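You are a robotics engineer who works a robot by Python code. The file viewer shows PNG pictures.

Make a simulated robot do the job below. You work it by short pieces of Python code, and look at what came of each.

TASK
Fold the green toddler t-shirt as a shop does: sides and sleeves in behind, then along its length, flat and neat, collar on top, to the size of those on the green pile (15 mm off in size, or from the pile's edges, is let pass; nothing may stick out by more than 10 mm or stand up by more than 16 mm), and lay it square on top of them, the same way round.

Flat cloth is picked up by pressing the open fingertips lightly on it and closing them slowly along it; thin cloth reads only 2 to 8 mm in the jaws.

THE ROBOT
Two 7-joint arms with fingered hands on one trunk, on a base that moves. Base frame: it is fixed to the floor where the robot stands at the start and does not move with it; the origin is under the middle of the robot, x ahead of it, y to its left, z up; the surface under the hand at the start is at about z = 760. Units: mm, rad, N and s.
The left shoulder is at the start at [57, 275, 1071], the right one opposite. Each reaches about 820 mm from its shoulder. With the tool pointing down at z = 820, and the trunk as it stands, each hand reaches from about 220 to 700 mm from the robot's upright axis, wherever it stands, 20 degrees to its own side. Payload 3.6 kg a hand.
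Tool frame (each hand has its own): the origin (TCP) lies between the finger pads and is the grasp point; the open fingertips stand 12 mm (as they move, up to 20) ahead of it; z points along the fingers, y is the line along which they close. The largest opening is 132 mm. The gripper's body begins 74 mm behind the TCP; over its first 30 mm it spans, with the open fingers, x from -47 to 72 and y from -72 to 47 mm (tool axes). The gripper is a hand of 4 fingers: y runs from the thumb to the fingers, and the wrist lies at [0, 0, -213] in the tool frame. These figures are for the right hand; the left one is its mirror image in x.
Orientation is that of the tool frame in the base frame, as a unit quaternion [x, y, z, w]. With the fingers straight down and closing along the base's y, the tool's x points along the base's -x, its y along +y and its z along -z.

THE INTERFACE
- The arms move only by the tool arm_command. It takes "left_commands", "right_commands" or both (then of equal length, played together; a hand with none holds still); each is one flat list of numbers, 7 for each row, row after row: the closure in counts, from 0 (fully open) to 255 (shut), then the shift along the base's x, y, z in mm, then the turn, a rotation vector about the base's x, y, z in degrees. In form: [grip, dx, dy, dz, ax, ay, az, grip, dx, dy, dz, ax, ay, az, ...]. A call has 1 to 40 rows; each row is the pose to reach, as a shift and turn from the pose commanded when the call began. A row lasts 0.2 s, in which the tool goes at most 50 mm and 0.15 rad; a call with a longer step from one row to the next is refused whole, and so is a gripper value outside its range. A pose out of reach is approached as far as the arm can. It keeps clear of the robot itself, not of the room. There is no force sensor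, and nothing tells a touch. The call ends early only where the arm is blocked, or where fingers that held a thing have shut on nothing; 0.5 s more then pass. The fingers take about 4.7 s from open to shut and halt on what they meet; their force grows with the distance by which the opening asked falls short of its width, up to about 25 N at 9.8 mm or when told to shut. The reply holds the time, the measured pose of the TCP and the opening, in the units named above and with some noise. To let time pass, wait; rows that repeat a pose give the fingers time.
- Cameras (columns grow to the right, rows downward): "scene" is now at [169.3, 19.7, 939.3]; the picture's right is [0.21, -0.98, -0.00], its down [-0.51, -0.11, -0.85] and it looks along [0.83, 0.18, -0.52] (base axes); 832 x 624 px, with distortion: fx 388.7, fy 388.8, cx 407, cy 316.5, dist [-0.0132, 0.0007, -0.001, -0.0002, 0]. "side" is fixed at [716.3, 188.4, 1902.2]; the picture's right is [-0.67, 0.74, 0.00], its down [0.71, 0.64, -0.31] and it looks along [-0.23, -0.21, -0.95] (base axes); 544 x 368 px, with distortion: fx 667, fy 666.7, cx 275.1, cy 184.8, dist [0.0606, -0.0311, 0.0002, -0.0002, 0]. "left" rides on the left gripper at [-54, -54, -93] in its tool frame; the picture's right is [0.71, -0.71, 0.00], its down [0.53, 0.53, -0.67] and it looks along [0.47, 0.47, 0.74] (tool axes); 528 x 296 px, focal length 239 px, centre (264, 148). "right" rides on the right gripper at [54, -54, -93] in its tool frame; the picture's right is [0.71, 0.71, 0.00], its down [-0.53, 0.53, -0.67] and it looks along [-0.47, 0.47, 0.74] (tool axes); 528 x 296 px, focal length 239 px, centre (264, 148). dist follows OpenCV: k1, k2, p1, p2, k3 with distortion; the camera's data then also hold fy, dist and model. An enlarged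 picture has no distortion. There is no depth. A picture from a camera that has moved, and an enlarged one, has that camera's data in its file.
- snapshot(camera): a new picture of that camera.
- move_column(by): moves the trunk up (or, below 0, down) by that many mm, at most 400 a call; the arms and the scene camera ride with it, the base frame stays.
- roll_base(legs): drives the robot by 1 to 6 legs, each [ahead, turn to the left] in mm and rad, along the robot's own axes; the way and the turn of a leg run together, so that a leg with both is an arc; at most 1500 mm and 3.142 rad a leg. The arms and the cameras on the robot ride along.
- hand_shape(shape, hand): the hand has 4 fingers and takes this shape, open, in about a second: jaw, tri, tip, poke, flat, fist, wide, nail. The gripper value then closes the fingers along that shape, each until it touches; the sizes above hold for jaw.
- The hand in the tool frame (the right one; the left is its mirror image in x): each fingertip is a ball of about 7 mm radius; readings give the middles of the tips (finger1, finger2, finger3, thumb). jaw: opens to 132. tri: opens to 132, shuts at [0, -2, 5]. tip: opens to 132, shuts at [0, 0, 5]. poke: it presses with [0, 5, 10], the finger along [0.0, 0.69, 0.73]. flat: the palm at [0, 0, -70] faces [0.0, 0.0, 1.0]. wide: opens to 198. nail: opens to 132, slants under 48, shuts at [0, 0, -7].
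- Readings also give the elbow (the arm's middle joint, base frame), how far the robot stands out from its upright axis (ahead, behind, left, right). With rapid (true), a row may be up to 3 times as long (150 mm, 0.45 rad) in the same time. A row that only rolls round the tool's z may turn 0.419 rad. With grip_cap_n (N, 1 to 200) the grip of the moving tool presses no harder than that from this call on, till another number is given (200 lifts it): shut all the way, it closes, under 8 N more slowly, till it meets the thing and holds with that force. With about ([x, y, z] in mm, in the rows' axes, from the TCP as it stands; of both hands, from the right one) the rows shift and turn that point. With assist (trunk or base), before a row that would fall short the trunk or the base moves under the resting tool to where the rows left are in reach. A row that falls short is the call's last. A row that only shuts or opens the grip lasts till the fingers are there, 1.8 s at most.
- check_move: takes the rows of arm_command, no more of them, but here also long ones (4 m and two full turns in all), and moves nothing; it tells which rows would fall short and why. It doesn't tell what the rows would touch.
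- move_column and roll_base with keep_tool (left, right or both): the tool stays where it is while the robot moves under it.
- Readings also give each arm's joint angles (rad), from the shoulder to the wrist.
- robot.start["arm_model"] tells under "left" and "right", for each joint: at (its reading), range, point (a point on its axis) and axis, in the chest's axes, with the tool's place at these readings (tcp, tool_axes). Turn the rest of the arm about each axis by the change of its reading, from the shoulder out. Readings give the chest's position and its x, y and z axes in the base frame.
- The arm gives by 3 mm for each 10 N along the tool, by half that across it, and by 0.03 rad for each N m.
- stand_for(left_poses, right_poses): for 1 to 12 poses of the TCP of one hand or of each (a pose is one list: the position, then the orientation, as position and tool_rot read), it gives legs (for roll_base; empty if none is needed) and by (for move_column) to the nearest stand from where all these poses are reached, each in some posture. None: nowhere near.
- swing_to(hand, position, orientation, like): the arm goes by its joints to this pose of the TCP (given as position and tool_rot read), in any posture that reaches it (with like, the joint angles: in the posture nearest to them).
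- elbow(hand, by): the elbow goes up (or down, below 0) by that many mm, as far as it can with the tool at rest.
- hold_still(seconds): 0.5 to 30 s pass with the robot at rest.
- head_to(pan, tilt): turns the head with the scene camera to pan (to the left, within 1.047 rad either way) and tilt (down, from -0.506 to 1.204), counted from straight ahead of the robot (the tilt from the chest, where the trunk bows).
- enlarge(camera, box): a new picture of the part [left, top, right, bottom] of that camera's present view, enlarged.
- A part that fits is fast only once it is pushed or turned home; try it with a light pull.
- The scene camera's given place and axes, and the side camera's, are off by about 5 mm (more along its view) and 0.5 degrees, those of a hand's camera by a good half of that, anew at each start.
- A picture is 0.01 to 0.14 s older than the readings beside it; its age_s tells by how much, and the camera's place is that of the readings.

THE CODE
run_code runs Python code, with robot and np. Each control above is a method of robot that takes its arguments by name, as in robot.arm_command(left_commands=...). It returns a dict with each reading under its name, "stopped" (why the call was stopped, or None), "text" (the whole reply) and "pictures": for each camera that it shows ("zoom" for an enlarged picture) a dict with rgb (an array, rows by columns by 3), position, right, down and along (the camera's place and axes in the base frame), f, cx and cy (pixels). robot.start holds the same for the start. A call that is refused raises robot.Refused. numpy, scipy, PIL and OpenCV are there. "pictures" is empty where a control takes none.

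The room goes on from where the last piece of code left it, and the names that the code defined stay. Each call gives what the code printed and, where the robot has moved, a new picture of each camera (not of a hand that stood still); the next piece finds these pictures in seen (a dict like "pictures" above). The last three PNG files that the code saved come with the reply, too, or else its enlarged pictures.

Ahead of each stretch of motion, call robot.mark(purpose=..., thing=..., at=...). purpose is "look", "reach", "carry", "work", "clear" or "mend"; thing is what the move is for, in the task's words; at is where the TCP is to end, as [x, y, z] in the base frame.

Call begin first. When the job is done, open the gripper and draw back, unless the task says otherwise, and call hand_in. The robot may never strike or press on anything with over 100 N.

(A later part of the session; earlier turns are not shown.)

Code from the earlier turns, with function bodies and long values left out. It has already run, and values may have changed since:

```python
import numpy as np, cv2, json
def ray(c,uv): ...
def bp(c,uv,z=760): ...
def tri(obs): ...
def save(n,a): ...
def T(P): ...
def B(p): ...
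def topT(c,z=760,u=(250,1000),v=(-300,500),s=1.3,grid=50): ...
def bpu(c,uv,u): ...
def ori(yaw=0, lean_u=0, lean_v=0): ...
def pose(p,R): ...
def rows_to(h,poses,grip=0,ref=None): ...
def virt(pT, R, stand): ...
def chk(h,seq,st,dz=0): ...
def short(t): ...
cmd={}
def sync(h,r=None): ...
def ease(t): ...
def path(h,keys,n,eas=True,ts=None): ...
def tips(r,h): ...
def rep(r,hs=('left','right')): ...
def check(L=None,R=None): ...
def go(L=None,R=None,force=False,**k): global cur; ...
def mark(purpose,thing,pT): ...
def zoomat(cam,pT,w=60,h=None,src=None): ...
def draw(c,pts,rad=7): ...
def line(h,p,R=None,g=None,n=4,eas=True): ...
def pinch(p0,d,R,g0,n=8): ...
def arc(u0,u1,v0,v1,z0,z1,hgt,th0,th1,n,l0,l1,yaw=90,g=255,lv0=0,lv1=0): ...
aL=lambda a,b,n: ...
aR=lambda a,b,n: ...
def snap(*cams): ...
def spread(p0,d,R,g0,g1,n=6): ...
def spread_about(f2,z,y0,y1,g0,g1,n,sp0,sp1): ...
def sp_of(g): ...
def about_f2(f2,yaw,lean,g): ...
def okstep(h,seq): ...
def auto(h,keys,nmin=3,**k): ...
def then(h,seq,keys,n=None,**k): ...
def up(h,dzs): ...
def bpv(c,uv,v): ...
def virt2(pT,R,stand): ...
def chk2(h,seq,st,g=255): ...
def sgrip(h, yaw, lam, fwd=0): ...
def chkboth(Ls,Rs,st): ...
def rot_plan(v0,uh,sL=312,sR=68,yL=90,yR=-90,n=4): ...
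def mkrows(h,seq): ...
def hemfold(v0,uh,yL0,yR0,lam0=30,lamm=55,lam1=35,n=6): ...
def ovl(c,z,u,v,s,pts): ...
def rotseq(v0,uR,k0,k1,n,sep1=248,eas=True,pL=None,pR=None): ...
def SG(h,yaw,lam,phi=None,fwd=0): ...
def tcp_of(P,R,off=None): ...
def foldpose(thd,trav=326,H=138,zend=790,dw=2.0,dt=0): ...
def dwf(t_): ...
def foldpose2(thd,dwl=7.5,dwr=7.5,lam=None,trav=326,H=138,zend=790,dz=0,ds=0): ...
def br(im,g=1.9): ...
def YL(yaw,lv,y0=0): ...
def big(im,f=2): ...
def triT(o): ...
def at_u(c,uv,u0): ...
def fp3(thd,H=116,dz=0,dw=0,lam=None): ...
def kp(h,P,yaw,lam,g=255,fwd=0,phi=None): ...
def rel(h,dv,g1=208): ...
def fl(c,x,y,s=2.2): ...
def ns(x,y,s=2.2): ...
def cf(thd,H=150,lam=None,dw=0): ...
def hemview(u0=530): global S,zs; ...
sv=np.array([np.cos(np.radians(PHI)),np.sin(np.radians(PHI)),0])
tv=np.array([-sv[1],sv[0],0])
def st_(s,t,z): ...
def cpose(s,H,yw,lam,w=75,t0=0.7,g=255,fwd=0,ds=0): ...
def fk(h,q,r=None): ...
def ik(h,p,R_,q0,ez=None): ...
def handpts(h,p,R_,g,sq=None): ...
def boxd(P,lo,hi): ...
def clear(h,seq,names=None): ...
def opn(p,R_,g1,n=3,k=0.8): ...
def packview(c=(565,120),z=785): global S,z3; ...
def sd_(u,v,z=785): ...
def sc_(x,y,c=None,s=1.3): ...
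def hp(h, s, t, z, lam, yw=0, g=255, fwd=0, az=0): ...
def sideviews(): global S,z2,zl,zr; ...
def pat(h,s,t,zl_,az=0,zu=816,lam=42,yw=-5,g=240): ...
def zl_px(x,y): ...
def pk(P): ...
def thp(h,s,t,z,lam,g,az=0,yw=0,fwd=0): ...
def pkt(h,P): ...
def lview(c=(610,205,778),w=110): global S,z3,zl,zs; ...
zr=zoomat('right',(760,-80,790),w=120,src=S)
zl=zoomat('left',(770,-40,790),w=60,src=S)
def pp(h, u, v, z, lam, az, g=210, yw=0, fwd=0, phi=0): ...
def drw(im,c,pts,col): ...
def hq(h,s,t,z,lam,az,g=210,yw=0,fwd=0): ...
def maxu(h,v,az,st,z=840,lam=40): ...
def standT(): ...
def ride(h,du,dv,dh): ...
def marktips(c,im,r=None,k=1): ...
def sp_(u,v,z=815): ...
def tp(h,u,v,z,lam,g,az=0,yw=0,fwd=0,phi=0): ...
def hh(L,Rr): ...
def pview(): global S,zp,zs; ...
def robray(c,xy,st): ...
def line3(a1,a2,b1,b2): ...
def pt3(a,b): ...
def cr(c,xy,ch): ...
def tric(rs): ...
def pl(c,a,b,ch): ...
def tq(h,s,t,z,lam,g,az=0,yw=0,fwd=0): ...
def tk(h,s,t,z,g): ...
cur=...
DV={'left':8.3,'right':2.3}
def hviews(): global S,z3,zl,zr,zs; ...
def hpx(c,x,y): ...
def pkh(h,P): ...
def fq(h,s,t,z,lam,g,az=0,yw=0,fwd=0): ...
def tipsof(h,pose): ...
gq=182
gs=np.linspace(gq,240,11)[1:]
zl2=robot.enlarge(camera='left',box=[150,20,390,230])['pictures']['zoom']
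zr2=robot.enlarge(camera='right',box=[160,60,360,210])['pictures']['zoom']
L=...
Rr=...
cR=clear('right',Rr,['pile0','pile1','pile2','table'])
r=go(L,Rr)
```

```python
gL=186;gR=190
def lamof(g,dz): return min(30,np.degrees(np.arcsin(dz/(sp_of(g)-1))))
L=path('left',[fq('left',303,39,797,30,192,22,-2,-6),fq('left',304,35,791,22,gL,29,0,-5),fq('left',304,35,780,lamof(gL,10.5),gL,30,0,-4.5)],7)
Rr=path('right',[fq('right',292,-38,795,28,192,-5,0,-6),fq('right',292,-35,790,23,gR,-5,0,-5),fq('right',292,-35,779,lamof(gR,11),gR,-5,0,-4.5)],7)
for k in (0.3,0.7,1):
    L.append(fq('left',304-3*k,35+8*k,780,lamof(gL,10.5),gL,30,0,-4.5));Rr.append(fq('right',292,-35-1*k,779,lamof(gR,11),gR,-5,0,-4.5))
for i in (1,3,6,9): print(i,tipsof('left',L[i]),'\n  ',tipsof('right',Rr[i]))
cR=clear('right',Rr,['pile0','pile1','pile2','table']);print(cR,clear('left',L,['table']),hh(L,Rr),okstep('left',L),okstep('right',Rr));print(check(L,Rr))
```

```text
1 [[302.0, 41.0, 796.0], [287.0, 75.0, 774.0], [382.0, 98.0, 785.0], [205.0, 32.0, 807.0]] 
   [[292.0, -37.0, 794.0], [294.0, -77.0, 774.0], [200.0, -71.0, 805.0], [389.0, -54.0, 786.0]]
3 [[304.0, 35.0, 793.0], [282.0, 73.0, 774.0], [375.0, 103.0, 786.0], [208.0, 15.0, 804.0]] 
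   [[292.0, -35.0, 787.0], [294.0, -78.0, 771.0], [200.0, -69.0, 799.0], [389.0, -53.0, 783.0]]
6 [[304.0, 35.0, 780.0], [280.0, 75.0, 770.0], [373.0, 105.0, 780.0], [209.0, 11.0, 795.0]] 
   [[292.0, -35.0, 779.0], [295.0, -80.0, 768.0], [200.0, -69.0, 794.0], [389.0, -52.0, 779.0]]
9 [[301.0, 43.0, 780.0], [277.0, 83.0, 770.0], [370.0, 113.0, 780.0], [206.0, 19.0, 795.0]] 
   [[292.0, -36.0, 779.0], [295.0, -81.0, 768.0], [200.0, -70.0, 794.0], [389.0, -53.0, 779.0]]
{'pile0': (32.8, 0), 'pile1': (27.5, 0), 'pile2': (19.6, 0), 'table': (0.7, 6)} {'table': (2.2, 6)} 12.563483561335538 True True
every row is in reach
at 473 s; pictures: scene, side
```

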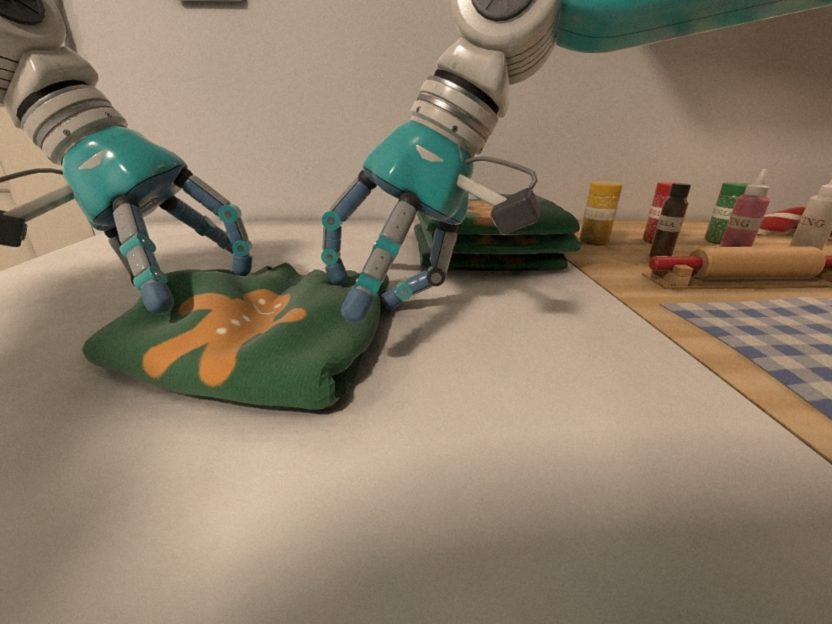

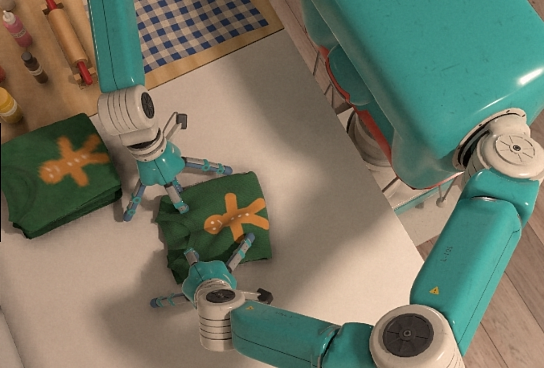

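```python
gL=174
L=path('left',[fq('left',304,40,798,28,184,21,-2,-6),fq('left',308,35,791,19,gL,29,0,-5),fq('left',308,35,780,lamof(gL,10),gL,30,0,-4.5)],7)
for k in (0.3,0.7,1): L.append(fq('left',308-3*k,35+8*k,780,lamof(gL,10),gL,30,0,-4.5))
for i in (0,1,3,6,9): print(i,tipsof('left',L[i]))
d=hh(L,Rr);print(d,okstep('left',L));assert d>3
mark('reach','green t-shirt',L[-1][0])
r=go(L,Rr)
hviews()
```

```text
0 [[302.0, 45.0, 794.0], [289.0, 80.0, 771.0], [385.0, 97.0, 783.0], [204.0, 42.0, 804.0]]
1 [[303.0, 42.0, 797.0], [286.0, 79.0, 774.0], [382.0, 100.0, 786.0], [205.0, 35.0, 808.0]]
3 [[307.0, 36.0, 794.0], [283.0, 79.0, 774.0], [378.0, 105.0, 787.0], [210.0, 19.0, 805.0]]
6 [[308.0, 35.0, 780.0], [281.0, 81.0, 770.0], [376.0, 108.0, 780.0], [212.0, 13.0, 795.0]]
9 [[305.0, 43.0, 780.0], [278.0, 89.0, 770.0], [373.0, 116.0, 780.0], [209.0, 21.0, 795.0]]
15.73551709809798 True
stopped: None t 475.1
left tcp [615.25 170.85 779.7 ] err [-0.06  0.52 -0.21] rot err 0.002 gap 41.0 
   f2 [625.83 144.72 779.13] th [604.63 195.34 769.59] tool [0.2, 27.6, 5.8] [0.0, -28.1, 5.0] 
   q [2.217, 0.695, -2.374, 1.682, -0.579, 0.646, 2.574] elbow [ 449.68  353.84 1182.1 ]
right tcp [600.04  51.46 779.3 ] err [0.2  0.49 0.94] rot err 0.002 gap 33.1 
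   f2 [601.99  76.05 779.42] th [597.87  30.59 768.66] tool [-0.5, 24.0, 5.7] [0.1, -22.9, 5.4] 
   q [1.752, 0.51, -1.539, 1.445, 1.866, -1.126, -0.271] elbow [ 503.18 -261.32 1048.9 ]
at 475 s; pictures: scene, right, left, side, b.png, c.png, a.png
```

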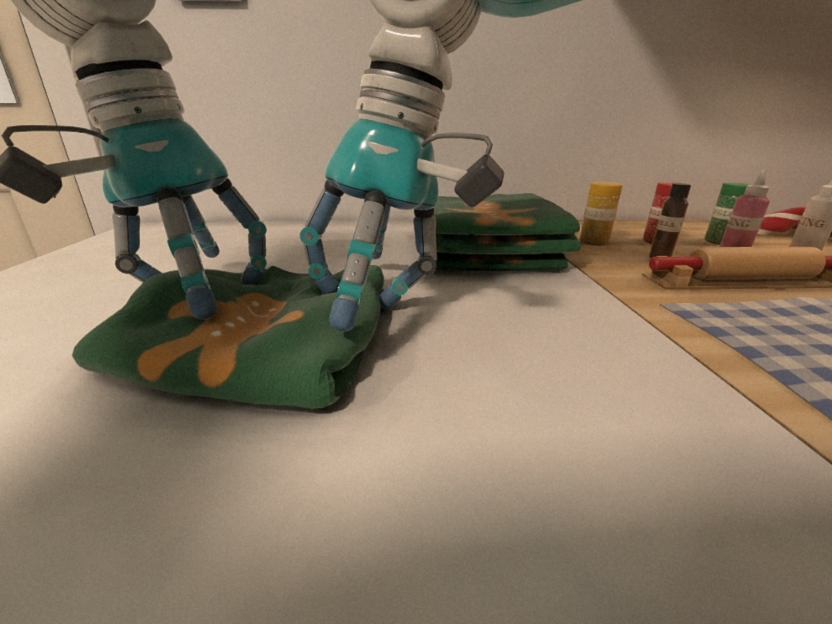

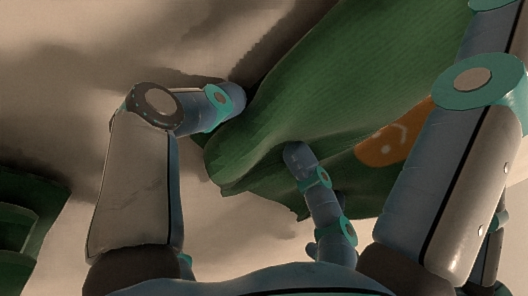

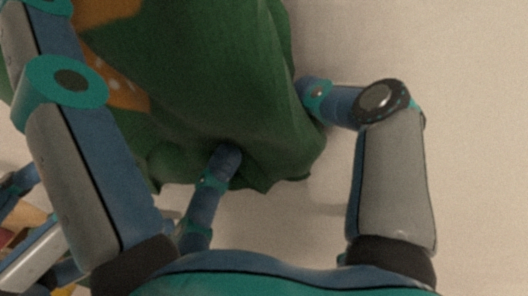

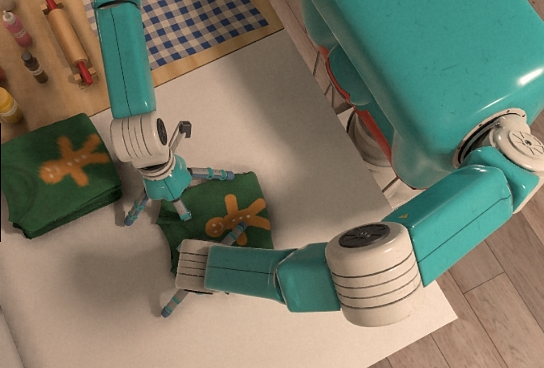

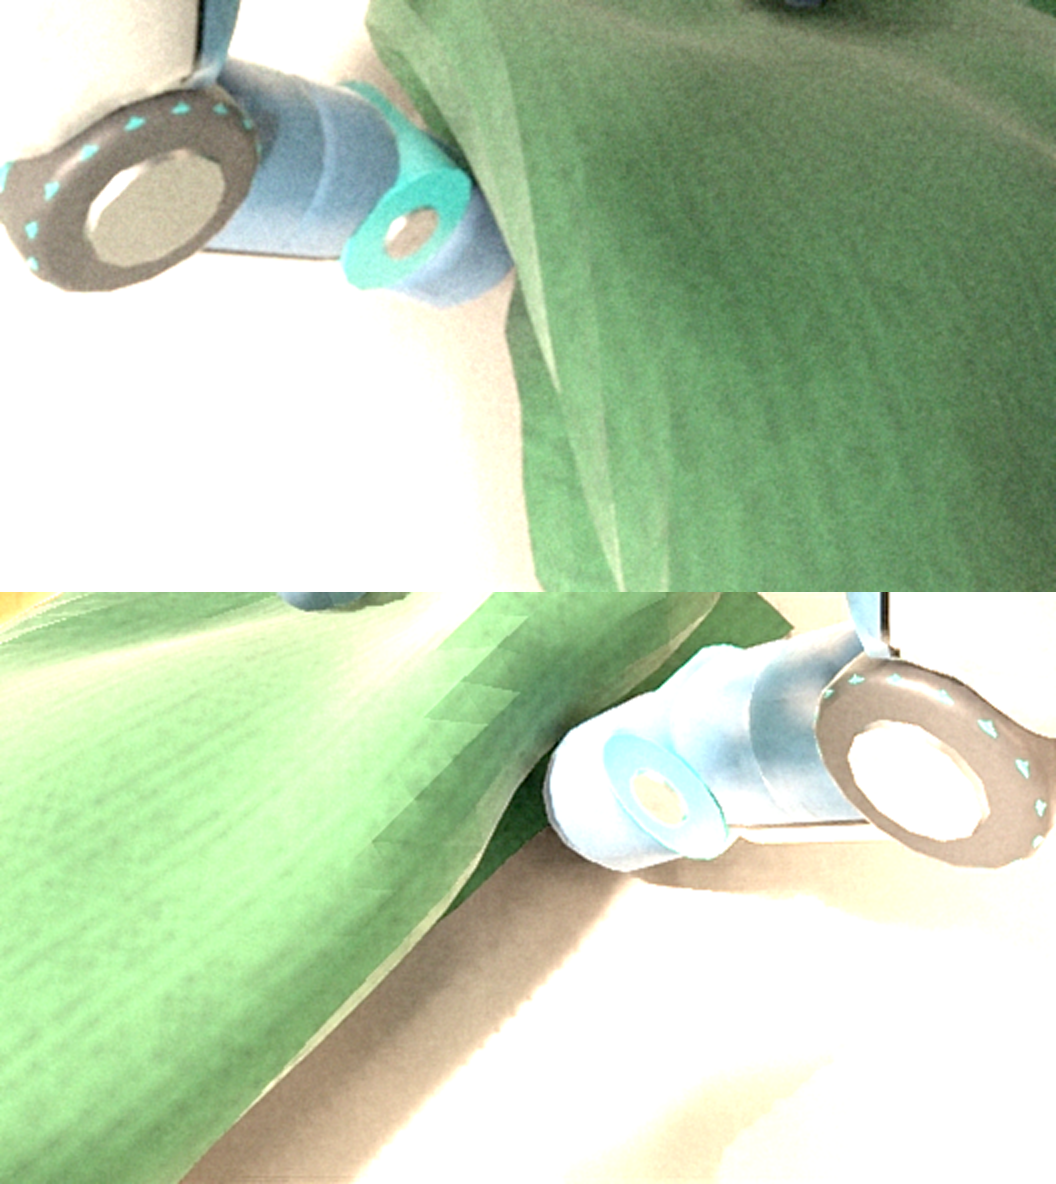

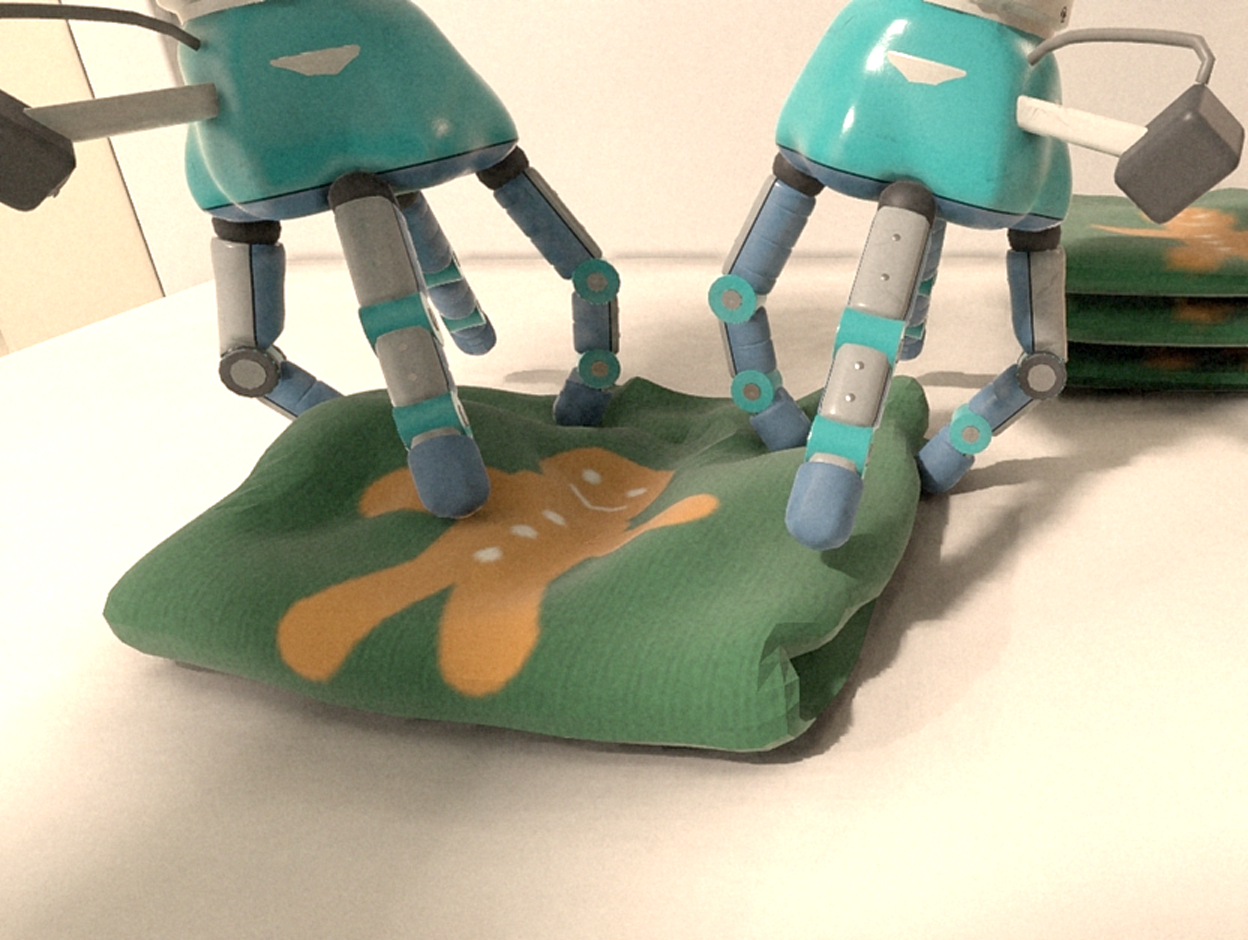

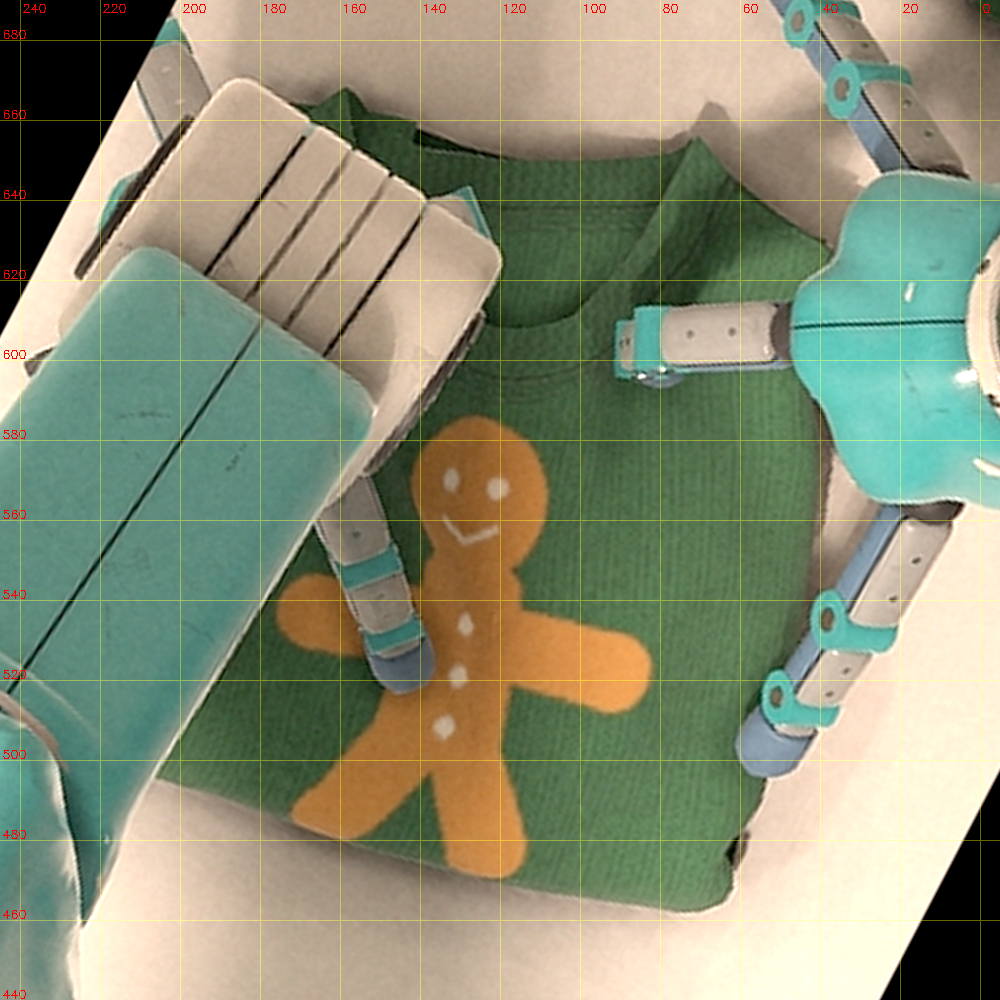

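```python
L=[];Rr=[]
for k in np.linspace(0,1,8):
    g=gL+(212-gL)*k;L.append(fq('left',305,43,776.5,lamof(g,10.3),g,30,0,-4.5))
    g=gR+(212-gR)*k;Rr.append(fq('right',292,-36,777,lamof(g,12),g,-5,0,-4.5))
for i in (0,7): print(i,tipsof('left',L[i]),'\n  ',tipsof('right',Rr[i]))
d=hh(L,Rr);print(d);assert d>3
mark('reach','green t-shirt',L[-1][0])
r=go(L,Rr,grip_cap_n=15)
print(r['left_fingertips'],r['right_fingertips'])
hviews()
```

```text
0 [[305.0, 43.0, 776.0], [278.0, 89.0, 766.0], [373.0, 116.0, 777.0], [209.0, 21.0, 792.0]] 
   [[292.0, -36.0, 777.0], [295.0, -80.0, 765.0], [200.0, -70.0, 791.0], [389.0, -53.0, 776.0]]
7 [[305.0, 43.0, 776.0], [288.0, 71.0, 766.0], [377.0, 108.0, 776.0], [213.0, 14.0, 791.0]] 
   [[292.0, -36.0, 777.0], [294.0, -68.0, 765.0], [200.0, -65.0, 791.0], [389.0, -48.0, 776.0]]
20.016432214842155
stopped: None t 477.2
left tcp [619.49 161.65 777.9 ] err [0.65 0.23 1.78] rot err 0.007 gap 21.1 
   f2 [625.83 145.77 777.5 ] th [614.05 173.53 769.74] tool [0.1, 16.2, 5.5] [0.0, -14.9, 3.9] 
   q [2.171, 0.754, -2.335, 1.714, -0.574, 0.552, 2.534] elbow [ 449.85  373.08 1172.9 ]
right tcp [600.2   56.52 777.4 ] err [0.09 0.   1.71] rot err 0.005 gap 21.4 
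   f2 [601.59  72.21 777.74] th [598.9   44.05 768.32] tool [-0.4, 14.9, 5.1] [-0.2, -14.9, 4.2] 
   q [1.698, 0.555, -1.506, 1.496, 1.847, -1.031, -0.278] elbow [ 503.52 -279.32 1037.  ]
[[-91.4, 0.0, -5.0], [0.1, 16.2, 5.5], [93.8, -1.0, -7.0], [0.0, -14.9, 3.9]] [[94.0, 0.3, -7.4], [-0.4, 14.9, 5.1], [-91.3, 0.1, -6.1], [-0.2, -14.9, 4.2]]
at 478 s; pictures: scene, right, left, side, b.png, c.png, a.png
```

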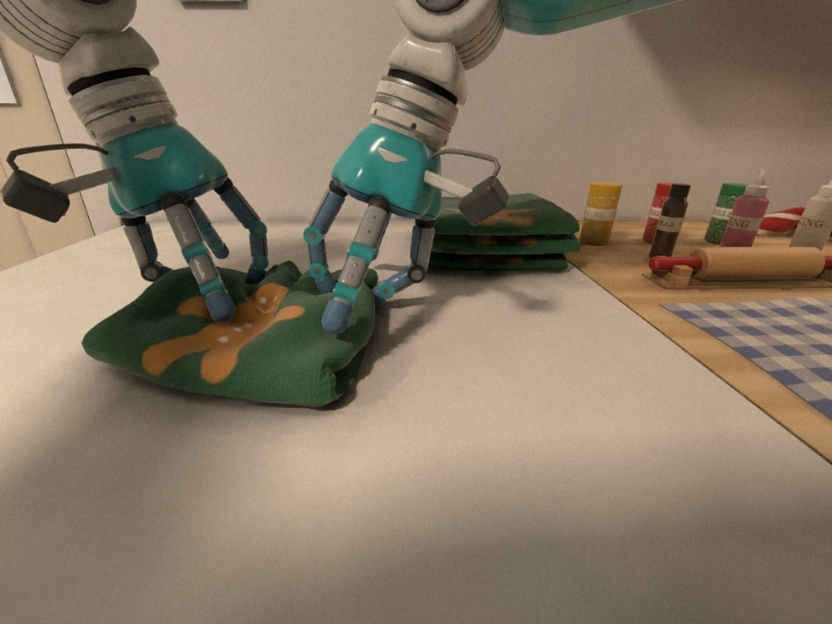

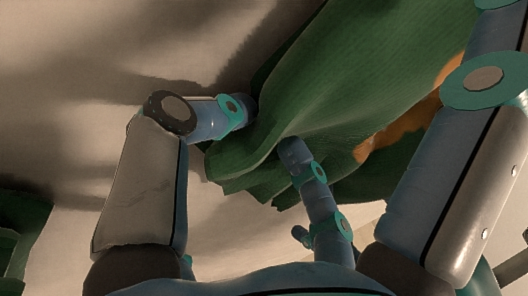

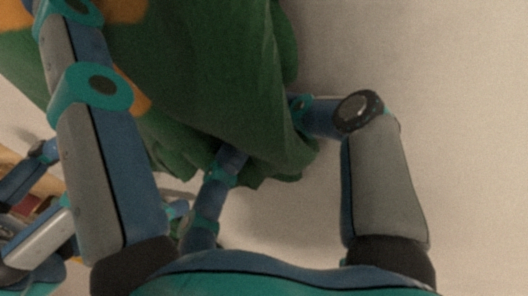

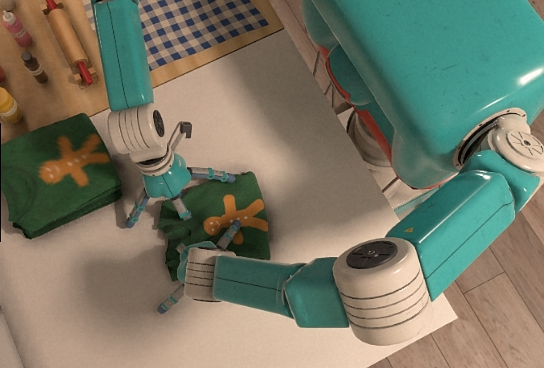

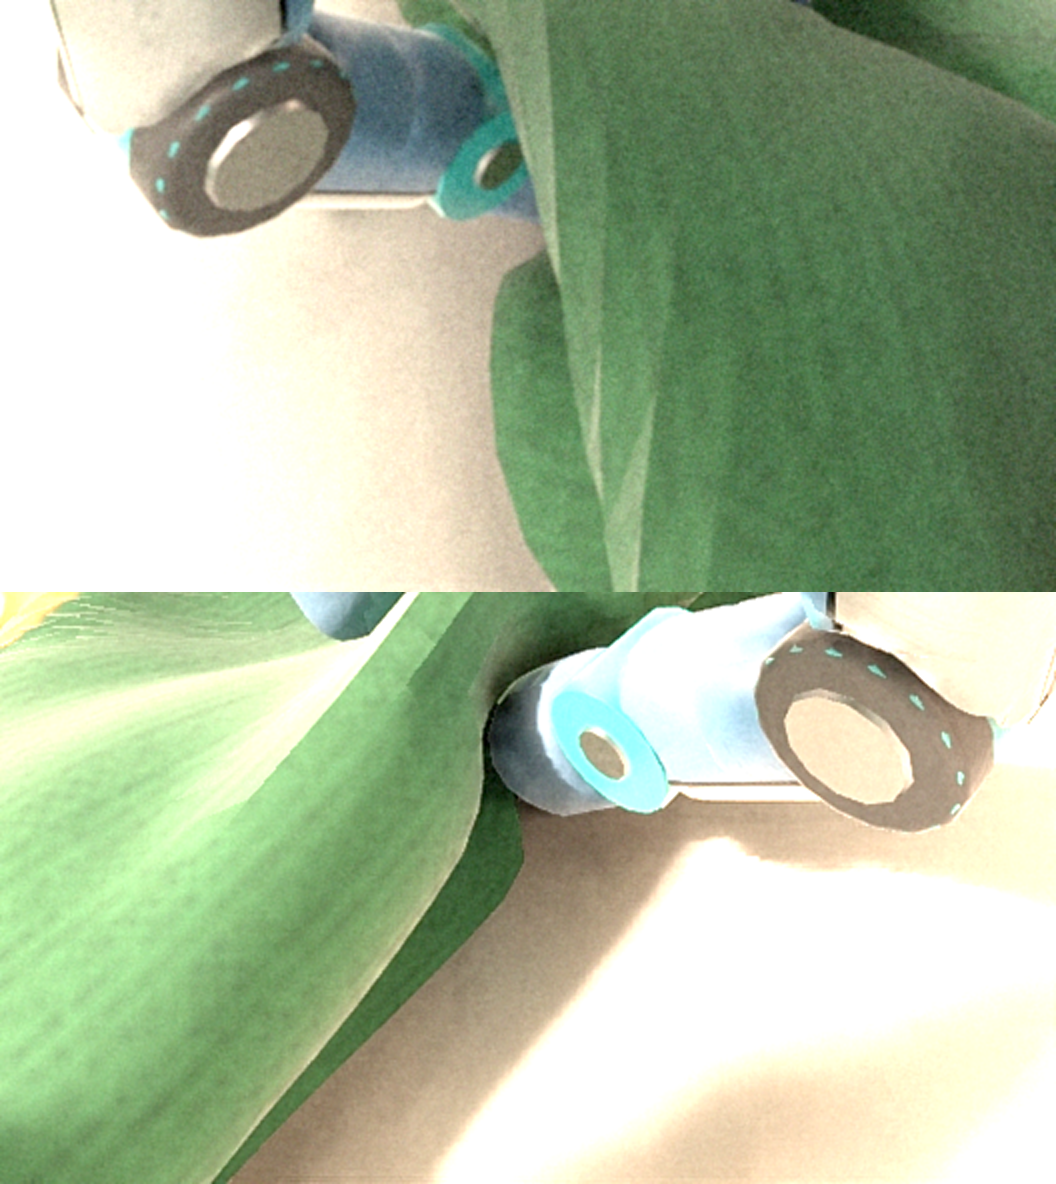

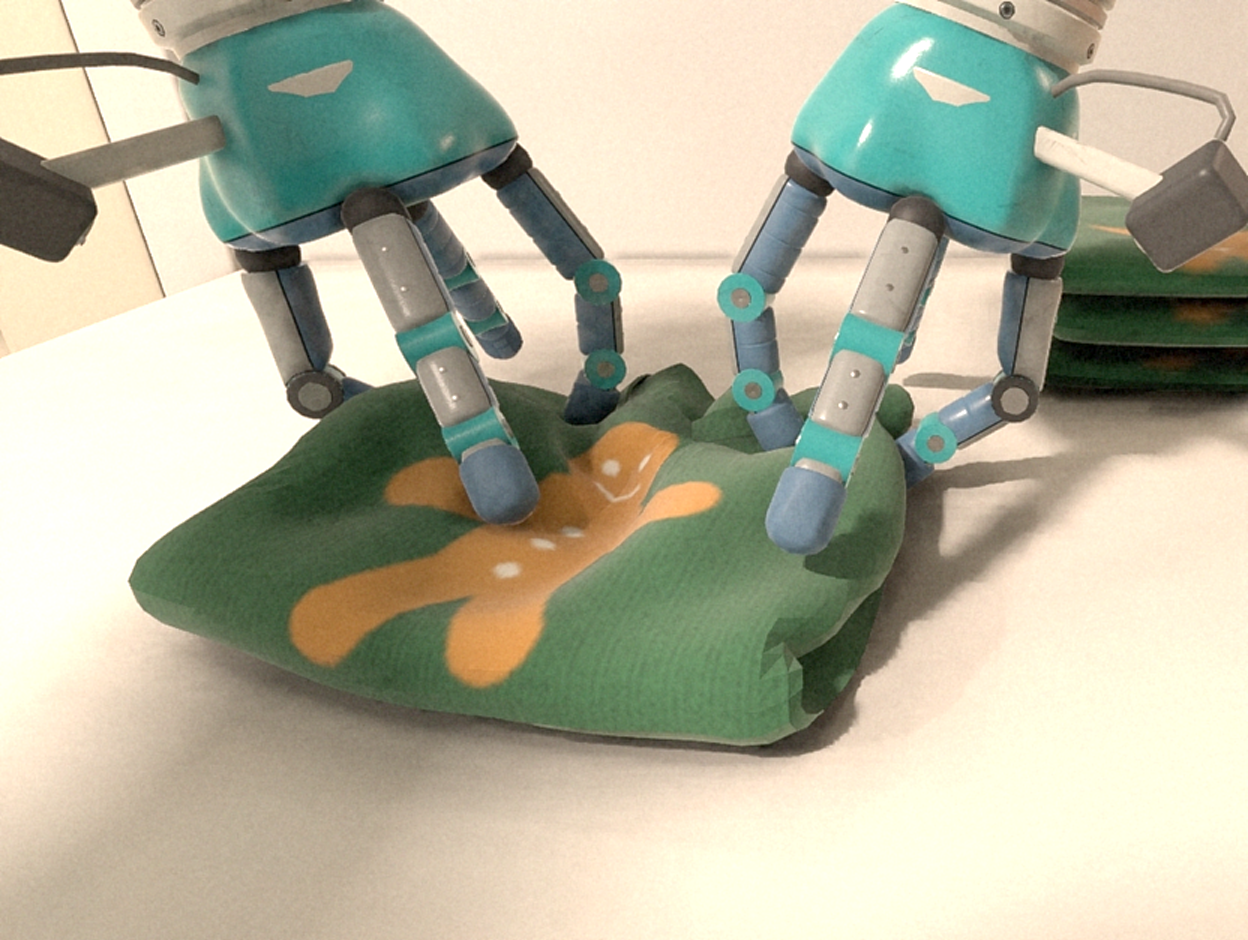

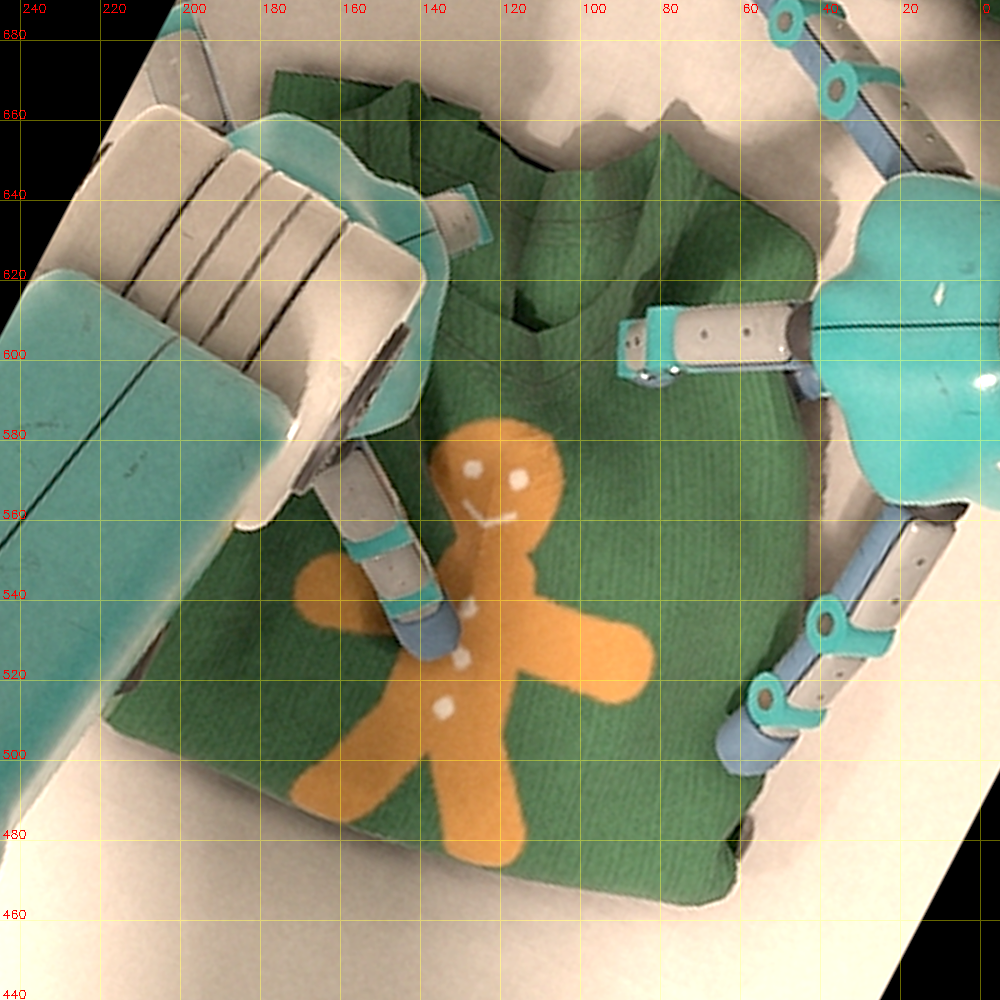

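```python
gL=187
L=[tq('left',288,71,z,lam_,g,30,0,-4.5) for z,lam_,g in ((768,23,207),(768.5,25,198),(768.5,23,190),(768,18,gL),(767.5,12.5,gL),(767,8,gL))]
f2=np.array(tipsof('left',L[-1])[0]);print(f2)
p,R_,g=L[-1]
for k in (0.25,0.65,1): L.append((p+k*(sv*-5+tv*12)+[0,0,0],R_,g))
Rr=[fq('right',292,-36,775.5,lamof(212,10),212,-5,0,-4.5)]*len(L)
for i in (0,2,5,8): print(i,tipsof('left',L[i]))
d=hh(L,Rr);print(d,okstep('left',L));assert d>0
mark('mend','green t-shirt',L[-1][0])
r=go(L,Rr)
print(r['left_fingertips'],r['right_fingertips'])
hviews()
```

```text
[312.  31. 774.]
0 [[306.0, 42.0, 782.0], [288.0, 71.0, 768.0], [377.0, 109.0, 780.0], [213.0, 14.0, 795.0]]
2 [[310.0, 35.0, 786.0], [288.0, 71.0, 768.0], [379.0, 105.0, 782.0], [215.0, 11.0, 797.0]]
5 [[312.0, 31.0, 774.0], [288.0, 71.0, 767.0], [382.0, 100.0, 776.0], [218.0, 5.0, 791.0]]
8 [[307.0, 43.0, 774.0], [283.0, 83.0, 767.0], [377.0, 112.0, 776.0], [213.0, 17.0, 791.0]]
17.398660630913845 True
stopped: None t 480.0
left tcp [618.77 166.5  776.5 ] err [ 0.21 -0.01  1.27] rot err 0.008 gap 25.0 
   f2 [623.74 154.26 774.58] th [610.99 183.01 769.86] tool [0.2, 12.8, 3.8] [-0.5, -19.0, 4.0] 
   q [2.203, 0.656, -2.361, 1.634, -0.592, 0.698, 2.601] elbow [ 453.44  342.75 1176.  ]
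right tcp [600.68  56.38 776.9 ] err [ 0.49 -0.09  1.61] rot err 0.003 gap 17.6 
   f2 [601.25  72.24 776.29] th [599.78  45.64 769.35] tool [0.3, 15.0, 5.2] [-0.3, -12.5, 4.1] 
   q [1.723, 0.52, -1.52, 1.459, 1.85, -1.084, -0.276] elbow [ 503.34 -267.55 1041.  ]
[[-88.0, -0.4, -2.7], [0.2, 12.8, 3.8], [85.9, -0.2, -1.7], [-0.5, -19.0, 4.0]] [[92.5, 0.4, -7.6], [0.3, 15.0, 5.2], [-92.9, -0.4, -8.1], [-0.3, -12.5, 4.1]]
at 481 s; pictures: scene, right, left, side, b.png, c.png, a.png
```

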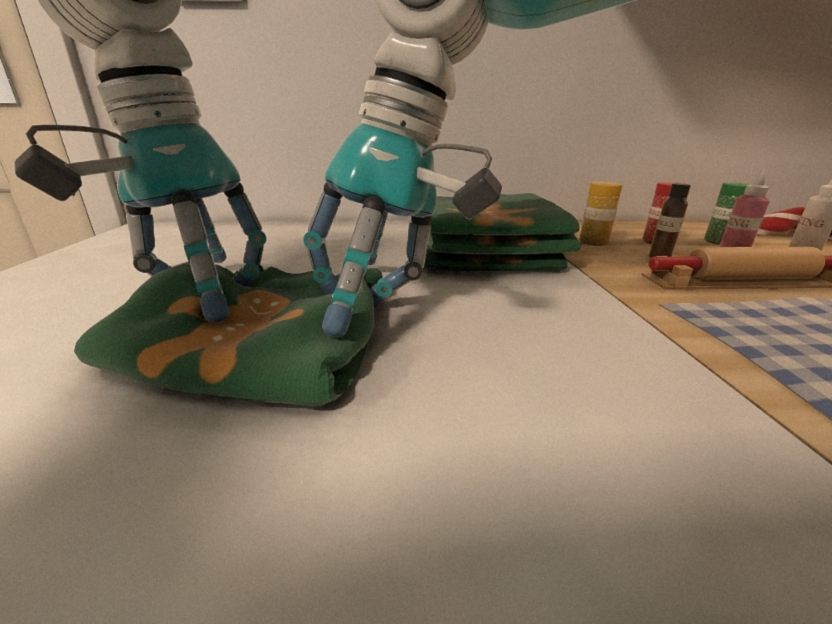

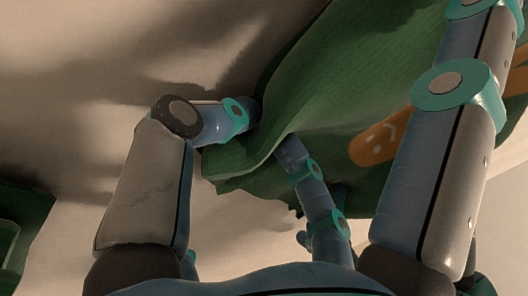

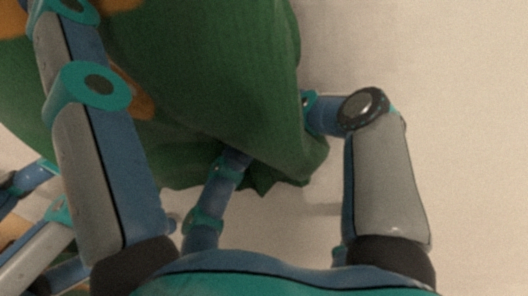

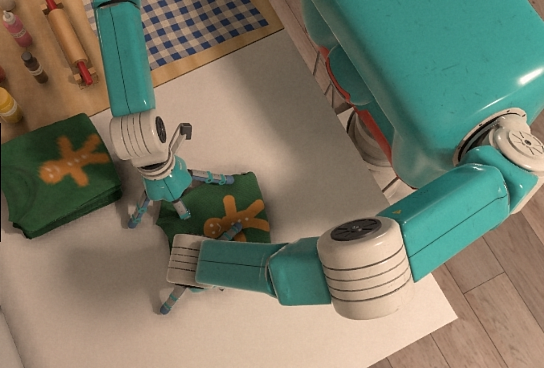

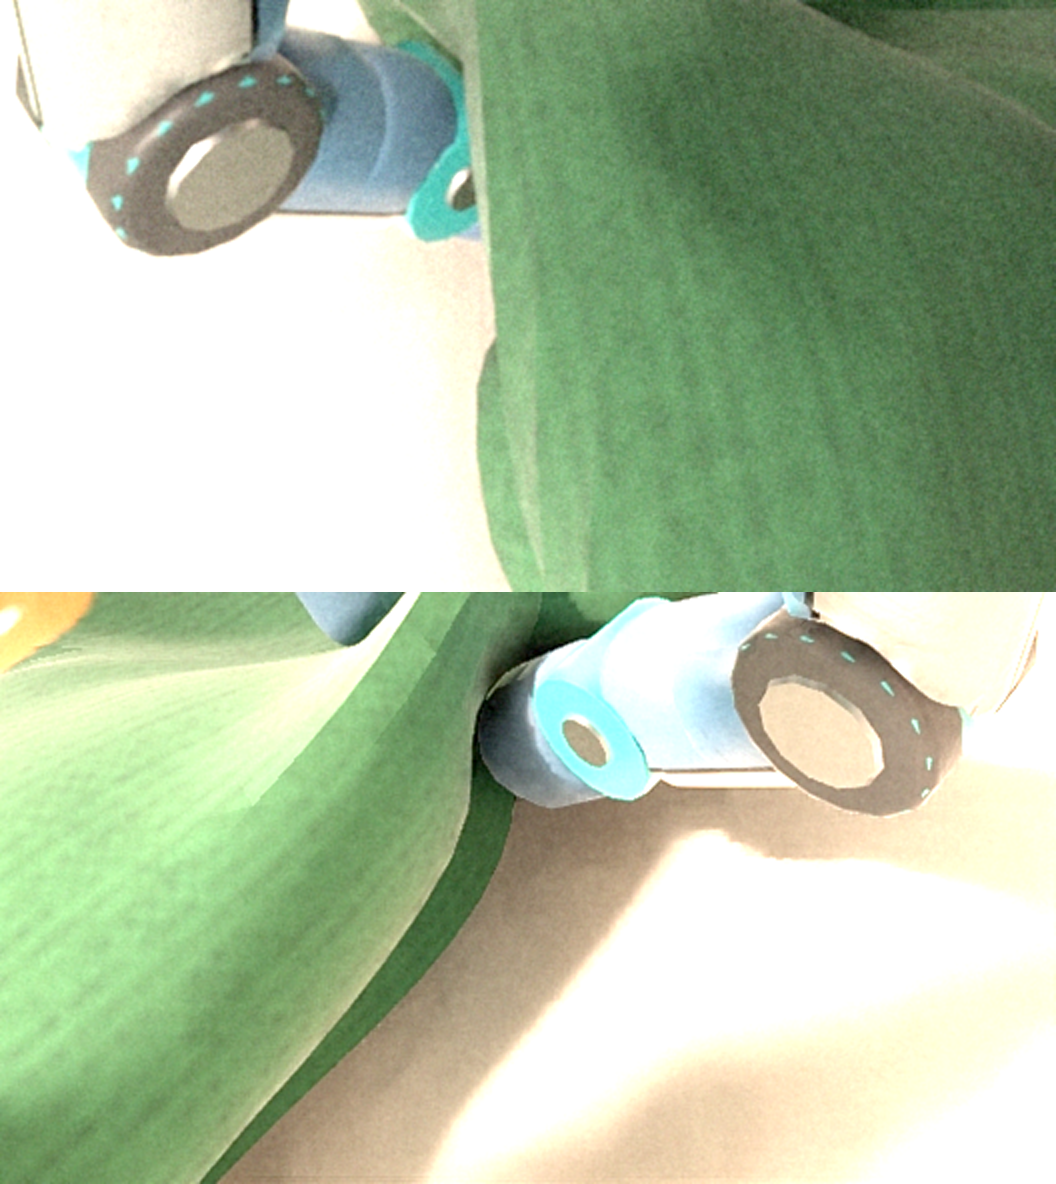

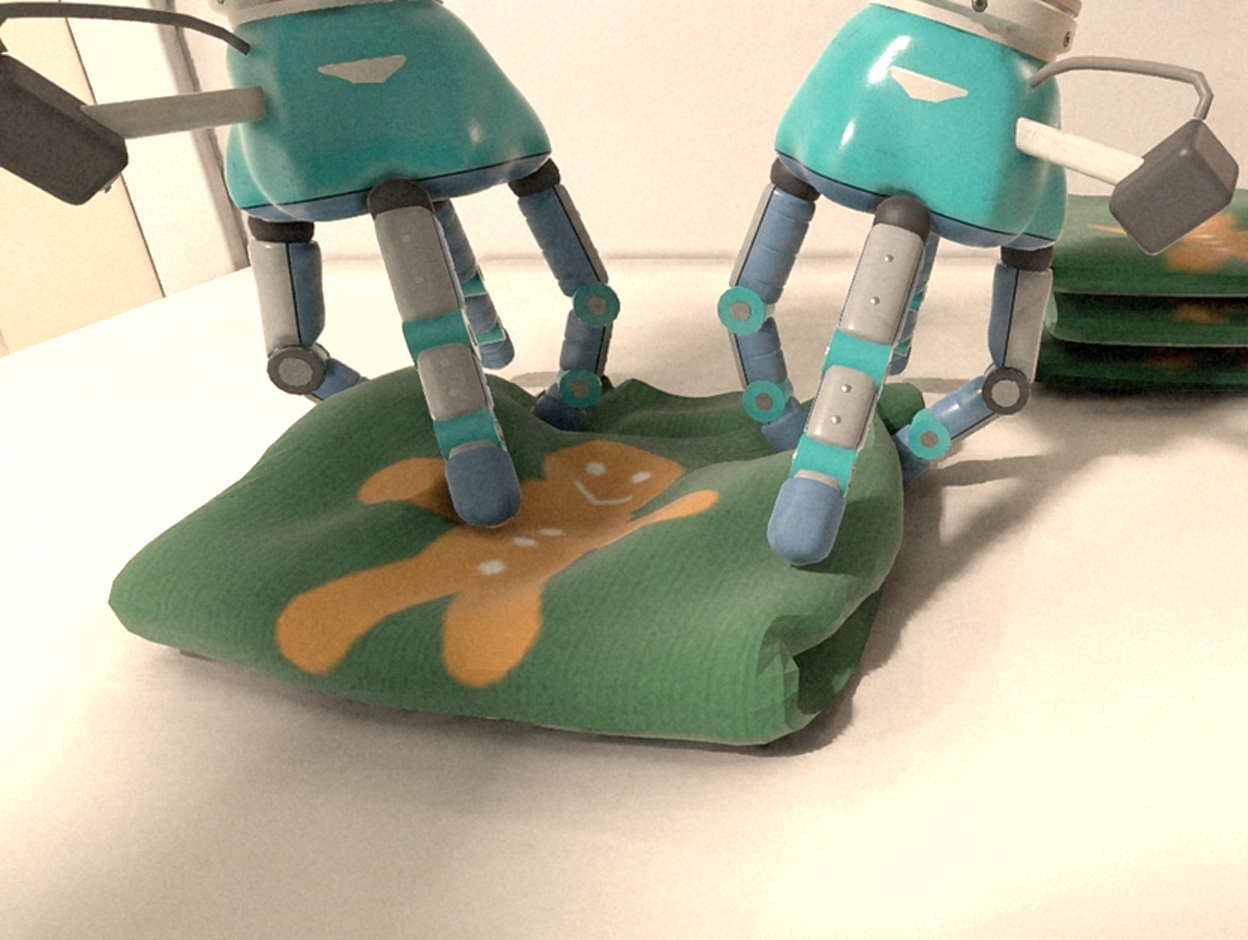

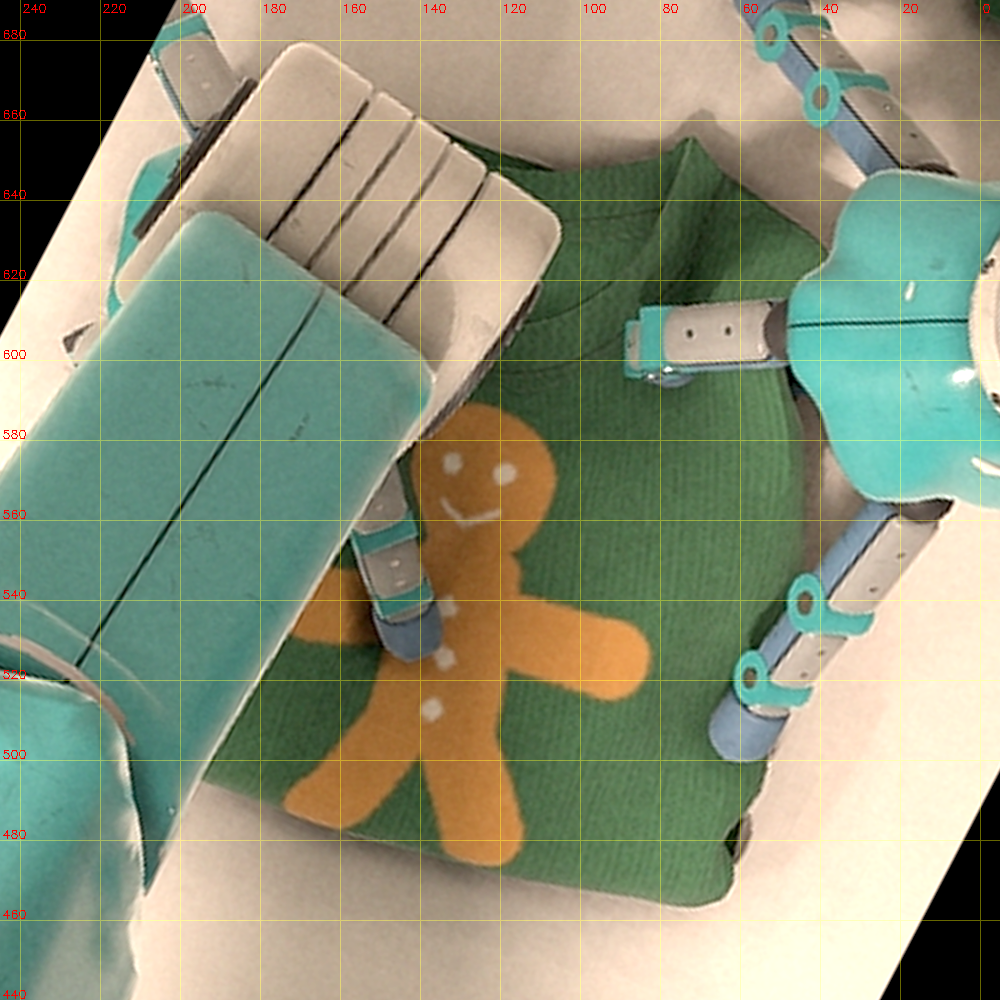

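```python
f2L=pk(tips(cur,'left')[1]+[0,DV['left'],0]);f2R=pk(tips(cur,'right')[1]+[0,DV['right'],0]);print(f2L,f2R)
L=[];Rr=[]
for k,gl,gr in [(0.25,215,222),(0.5,228,232),(0.75,240,242),(1,255,255),(1,255,255),(1,255,255)]:
    gg=217+(243-217)*k
    p,R_,_=fq('left',f2L[0]+0.5,f2L[1]-2,773.5,10+12*k,gg,30,0,-4.5);L.append((p,R_,gl))
    gg=218+(243-218)*k
    p,R_,_=fq('right',292,f2R[1]+0.5,775.3,18+11*k,gg,-5,0,-4.5);Rr.append((p,R_,gr))
print(L[0][0]-cmd['left'][0],L[-1][0]-cmd['left'][0],Rr[0][0]-cmd['right'][0],Rr[-1][0]-cmd['right'][0],okstep('left',L),okstep('right',Rr))
mark('reach','green t-shirt',L[-1][0])
r=go(L,Rr)
print(r['left_fingertips'],r['right_fingertips'])
for h in ('left','right'): print(h,[pkh(h,P).tolist() for P in tips(cur,h)])
hviews()
```

```text
[301.87  52.18 774.58] [292.32 -38.16 776.29]
[-0.06 -0.26 -0.08] [ 1.61 -4.56 -0.57] [-0.07  1.37 -0.31] [ 0.2   5.81 -0.1 ] True True
stopped: None t 482.9
left tcp [620.58 163.01 776.2 ] err [0.42 1.06 1.53] rot err 0.007 gap 15.6 
   f2 [623.22 156.73 776.11] th [616.76 171.17 769.62] tool [0.1, 6.3, 2.6] [0.0, -10.8, 2.8] 
   q [2.142, 0.812, -2.314, 1.754, -0.602, 0.48, 2.524] elbow [ 447.25  392.58 1166.  ]
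right tcp [600.55  62.51 775.1 ] err [ 0.16  0.24 -0.09] rot err 0.004 gap 14.8 
   f2 [601.86  71.48 776.5 ] th [599.78  57.26 770.02] tool [-0.7, 8.6, 3.1] [0.1, -7.1, 1.9] 
   q [1.614, 0.611, -1.456, 1.559, 1.817, -0.909, -0.305] elbow [ 499.76 -304.14 1016.9 ]
[[-85.1, 0.2, 0.1], [0.1, 6.3, 2.6], [76.8, 0.0, 2.9], [0.0, -10.8, 2.8]] [[78.0, -0.6, 3.0], [-0.7, 8.6, 3.1], [-81.4, -0.6, 2.2], [0.1, -7.1, 1.9]]
left [[224.0, 17.0, 783.0], [301.0, 55.0, 776.0], [364.0, 98.0, 768.0], [293.0, 68.0, 770.0]]
right [[215.0, -54.0, 778.0], [293.0, -39.0, 776.0], [374.0, -40.0, 767.0], [293.0, -53.0, 770.0]]
at 483 s; pictures: scene, right, left, side, b.png, c.png, a.png
```

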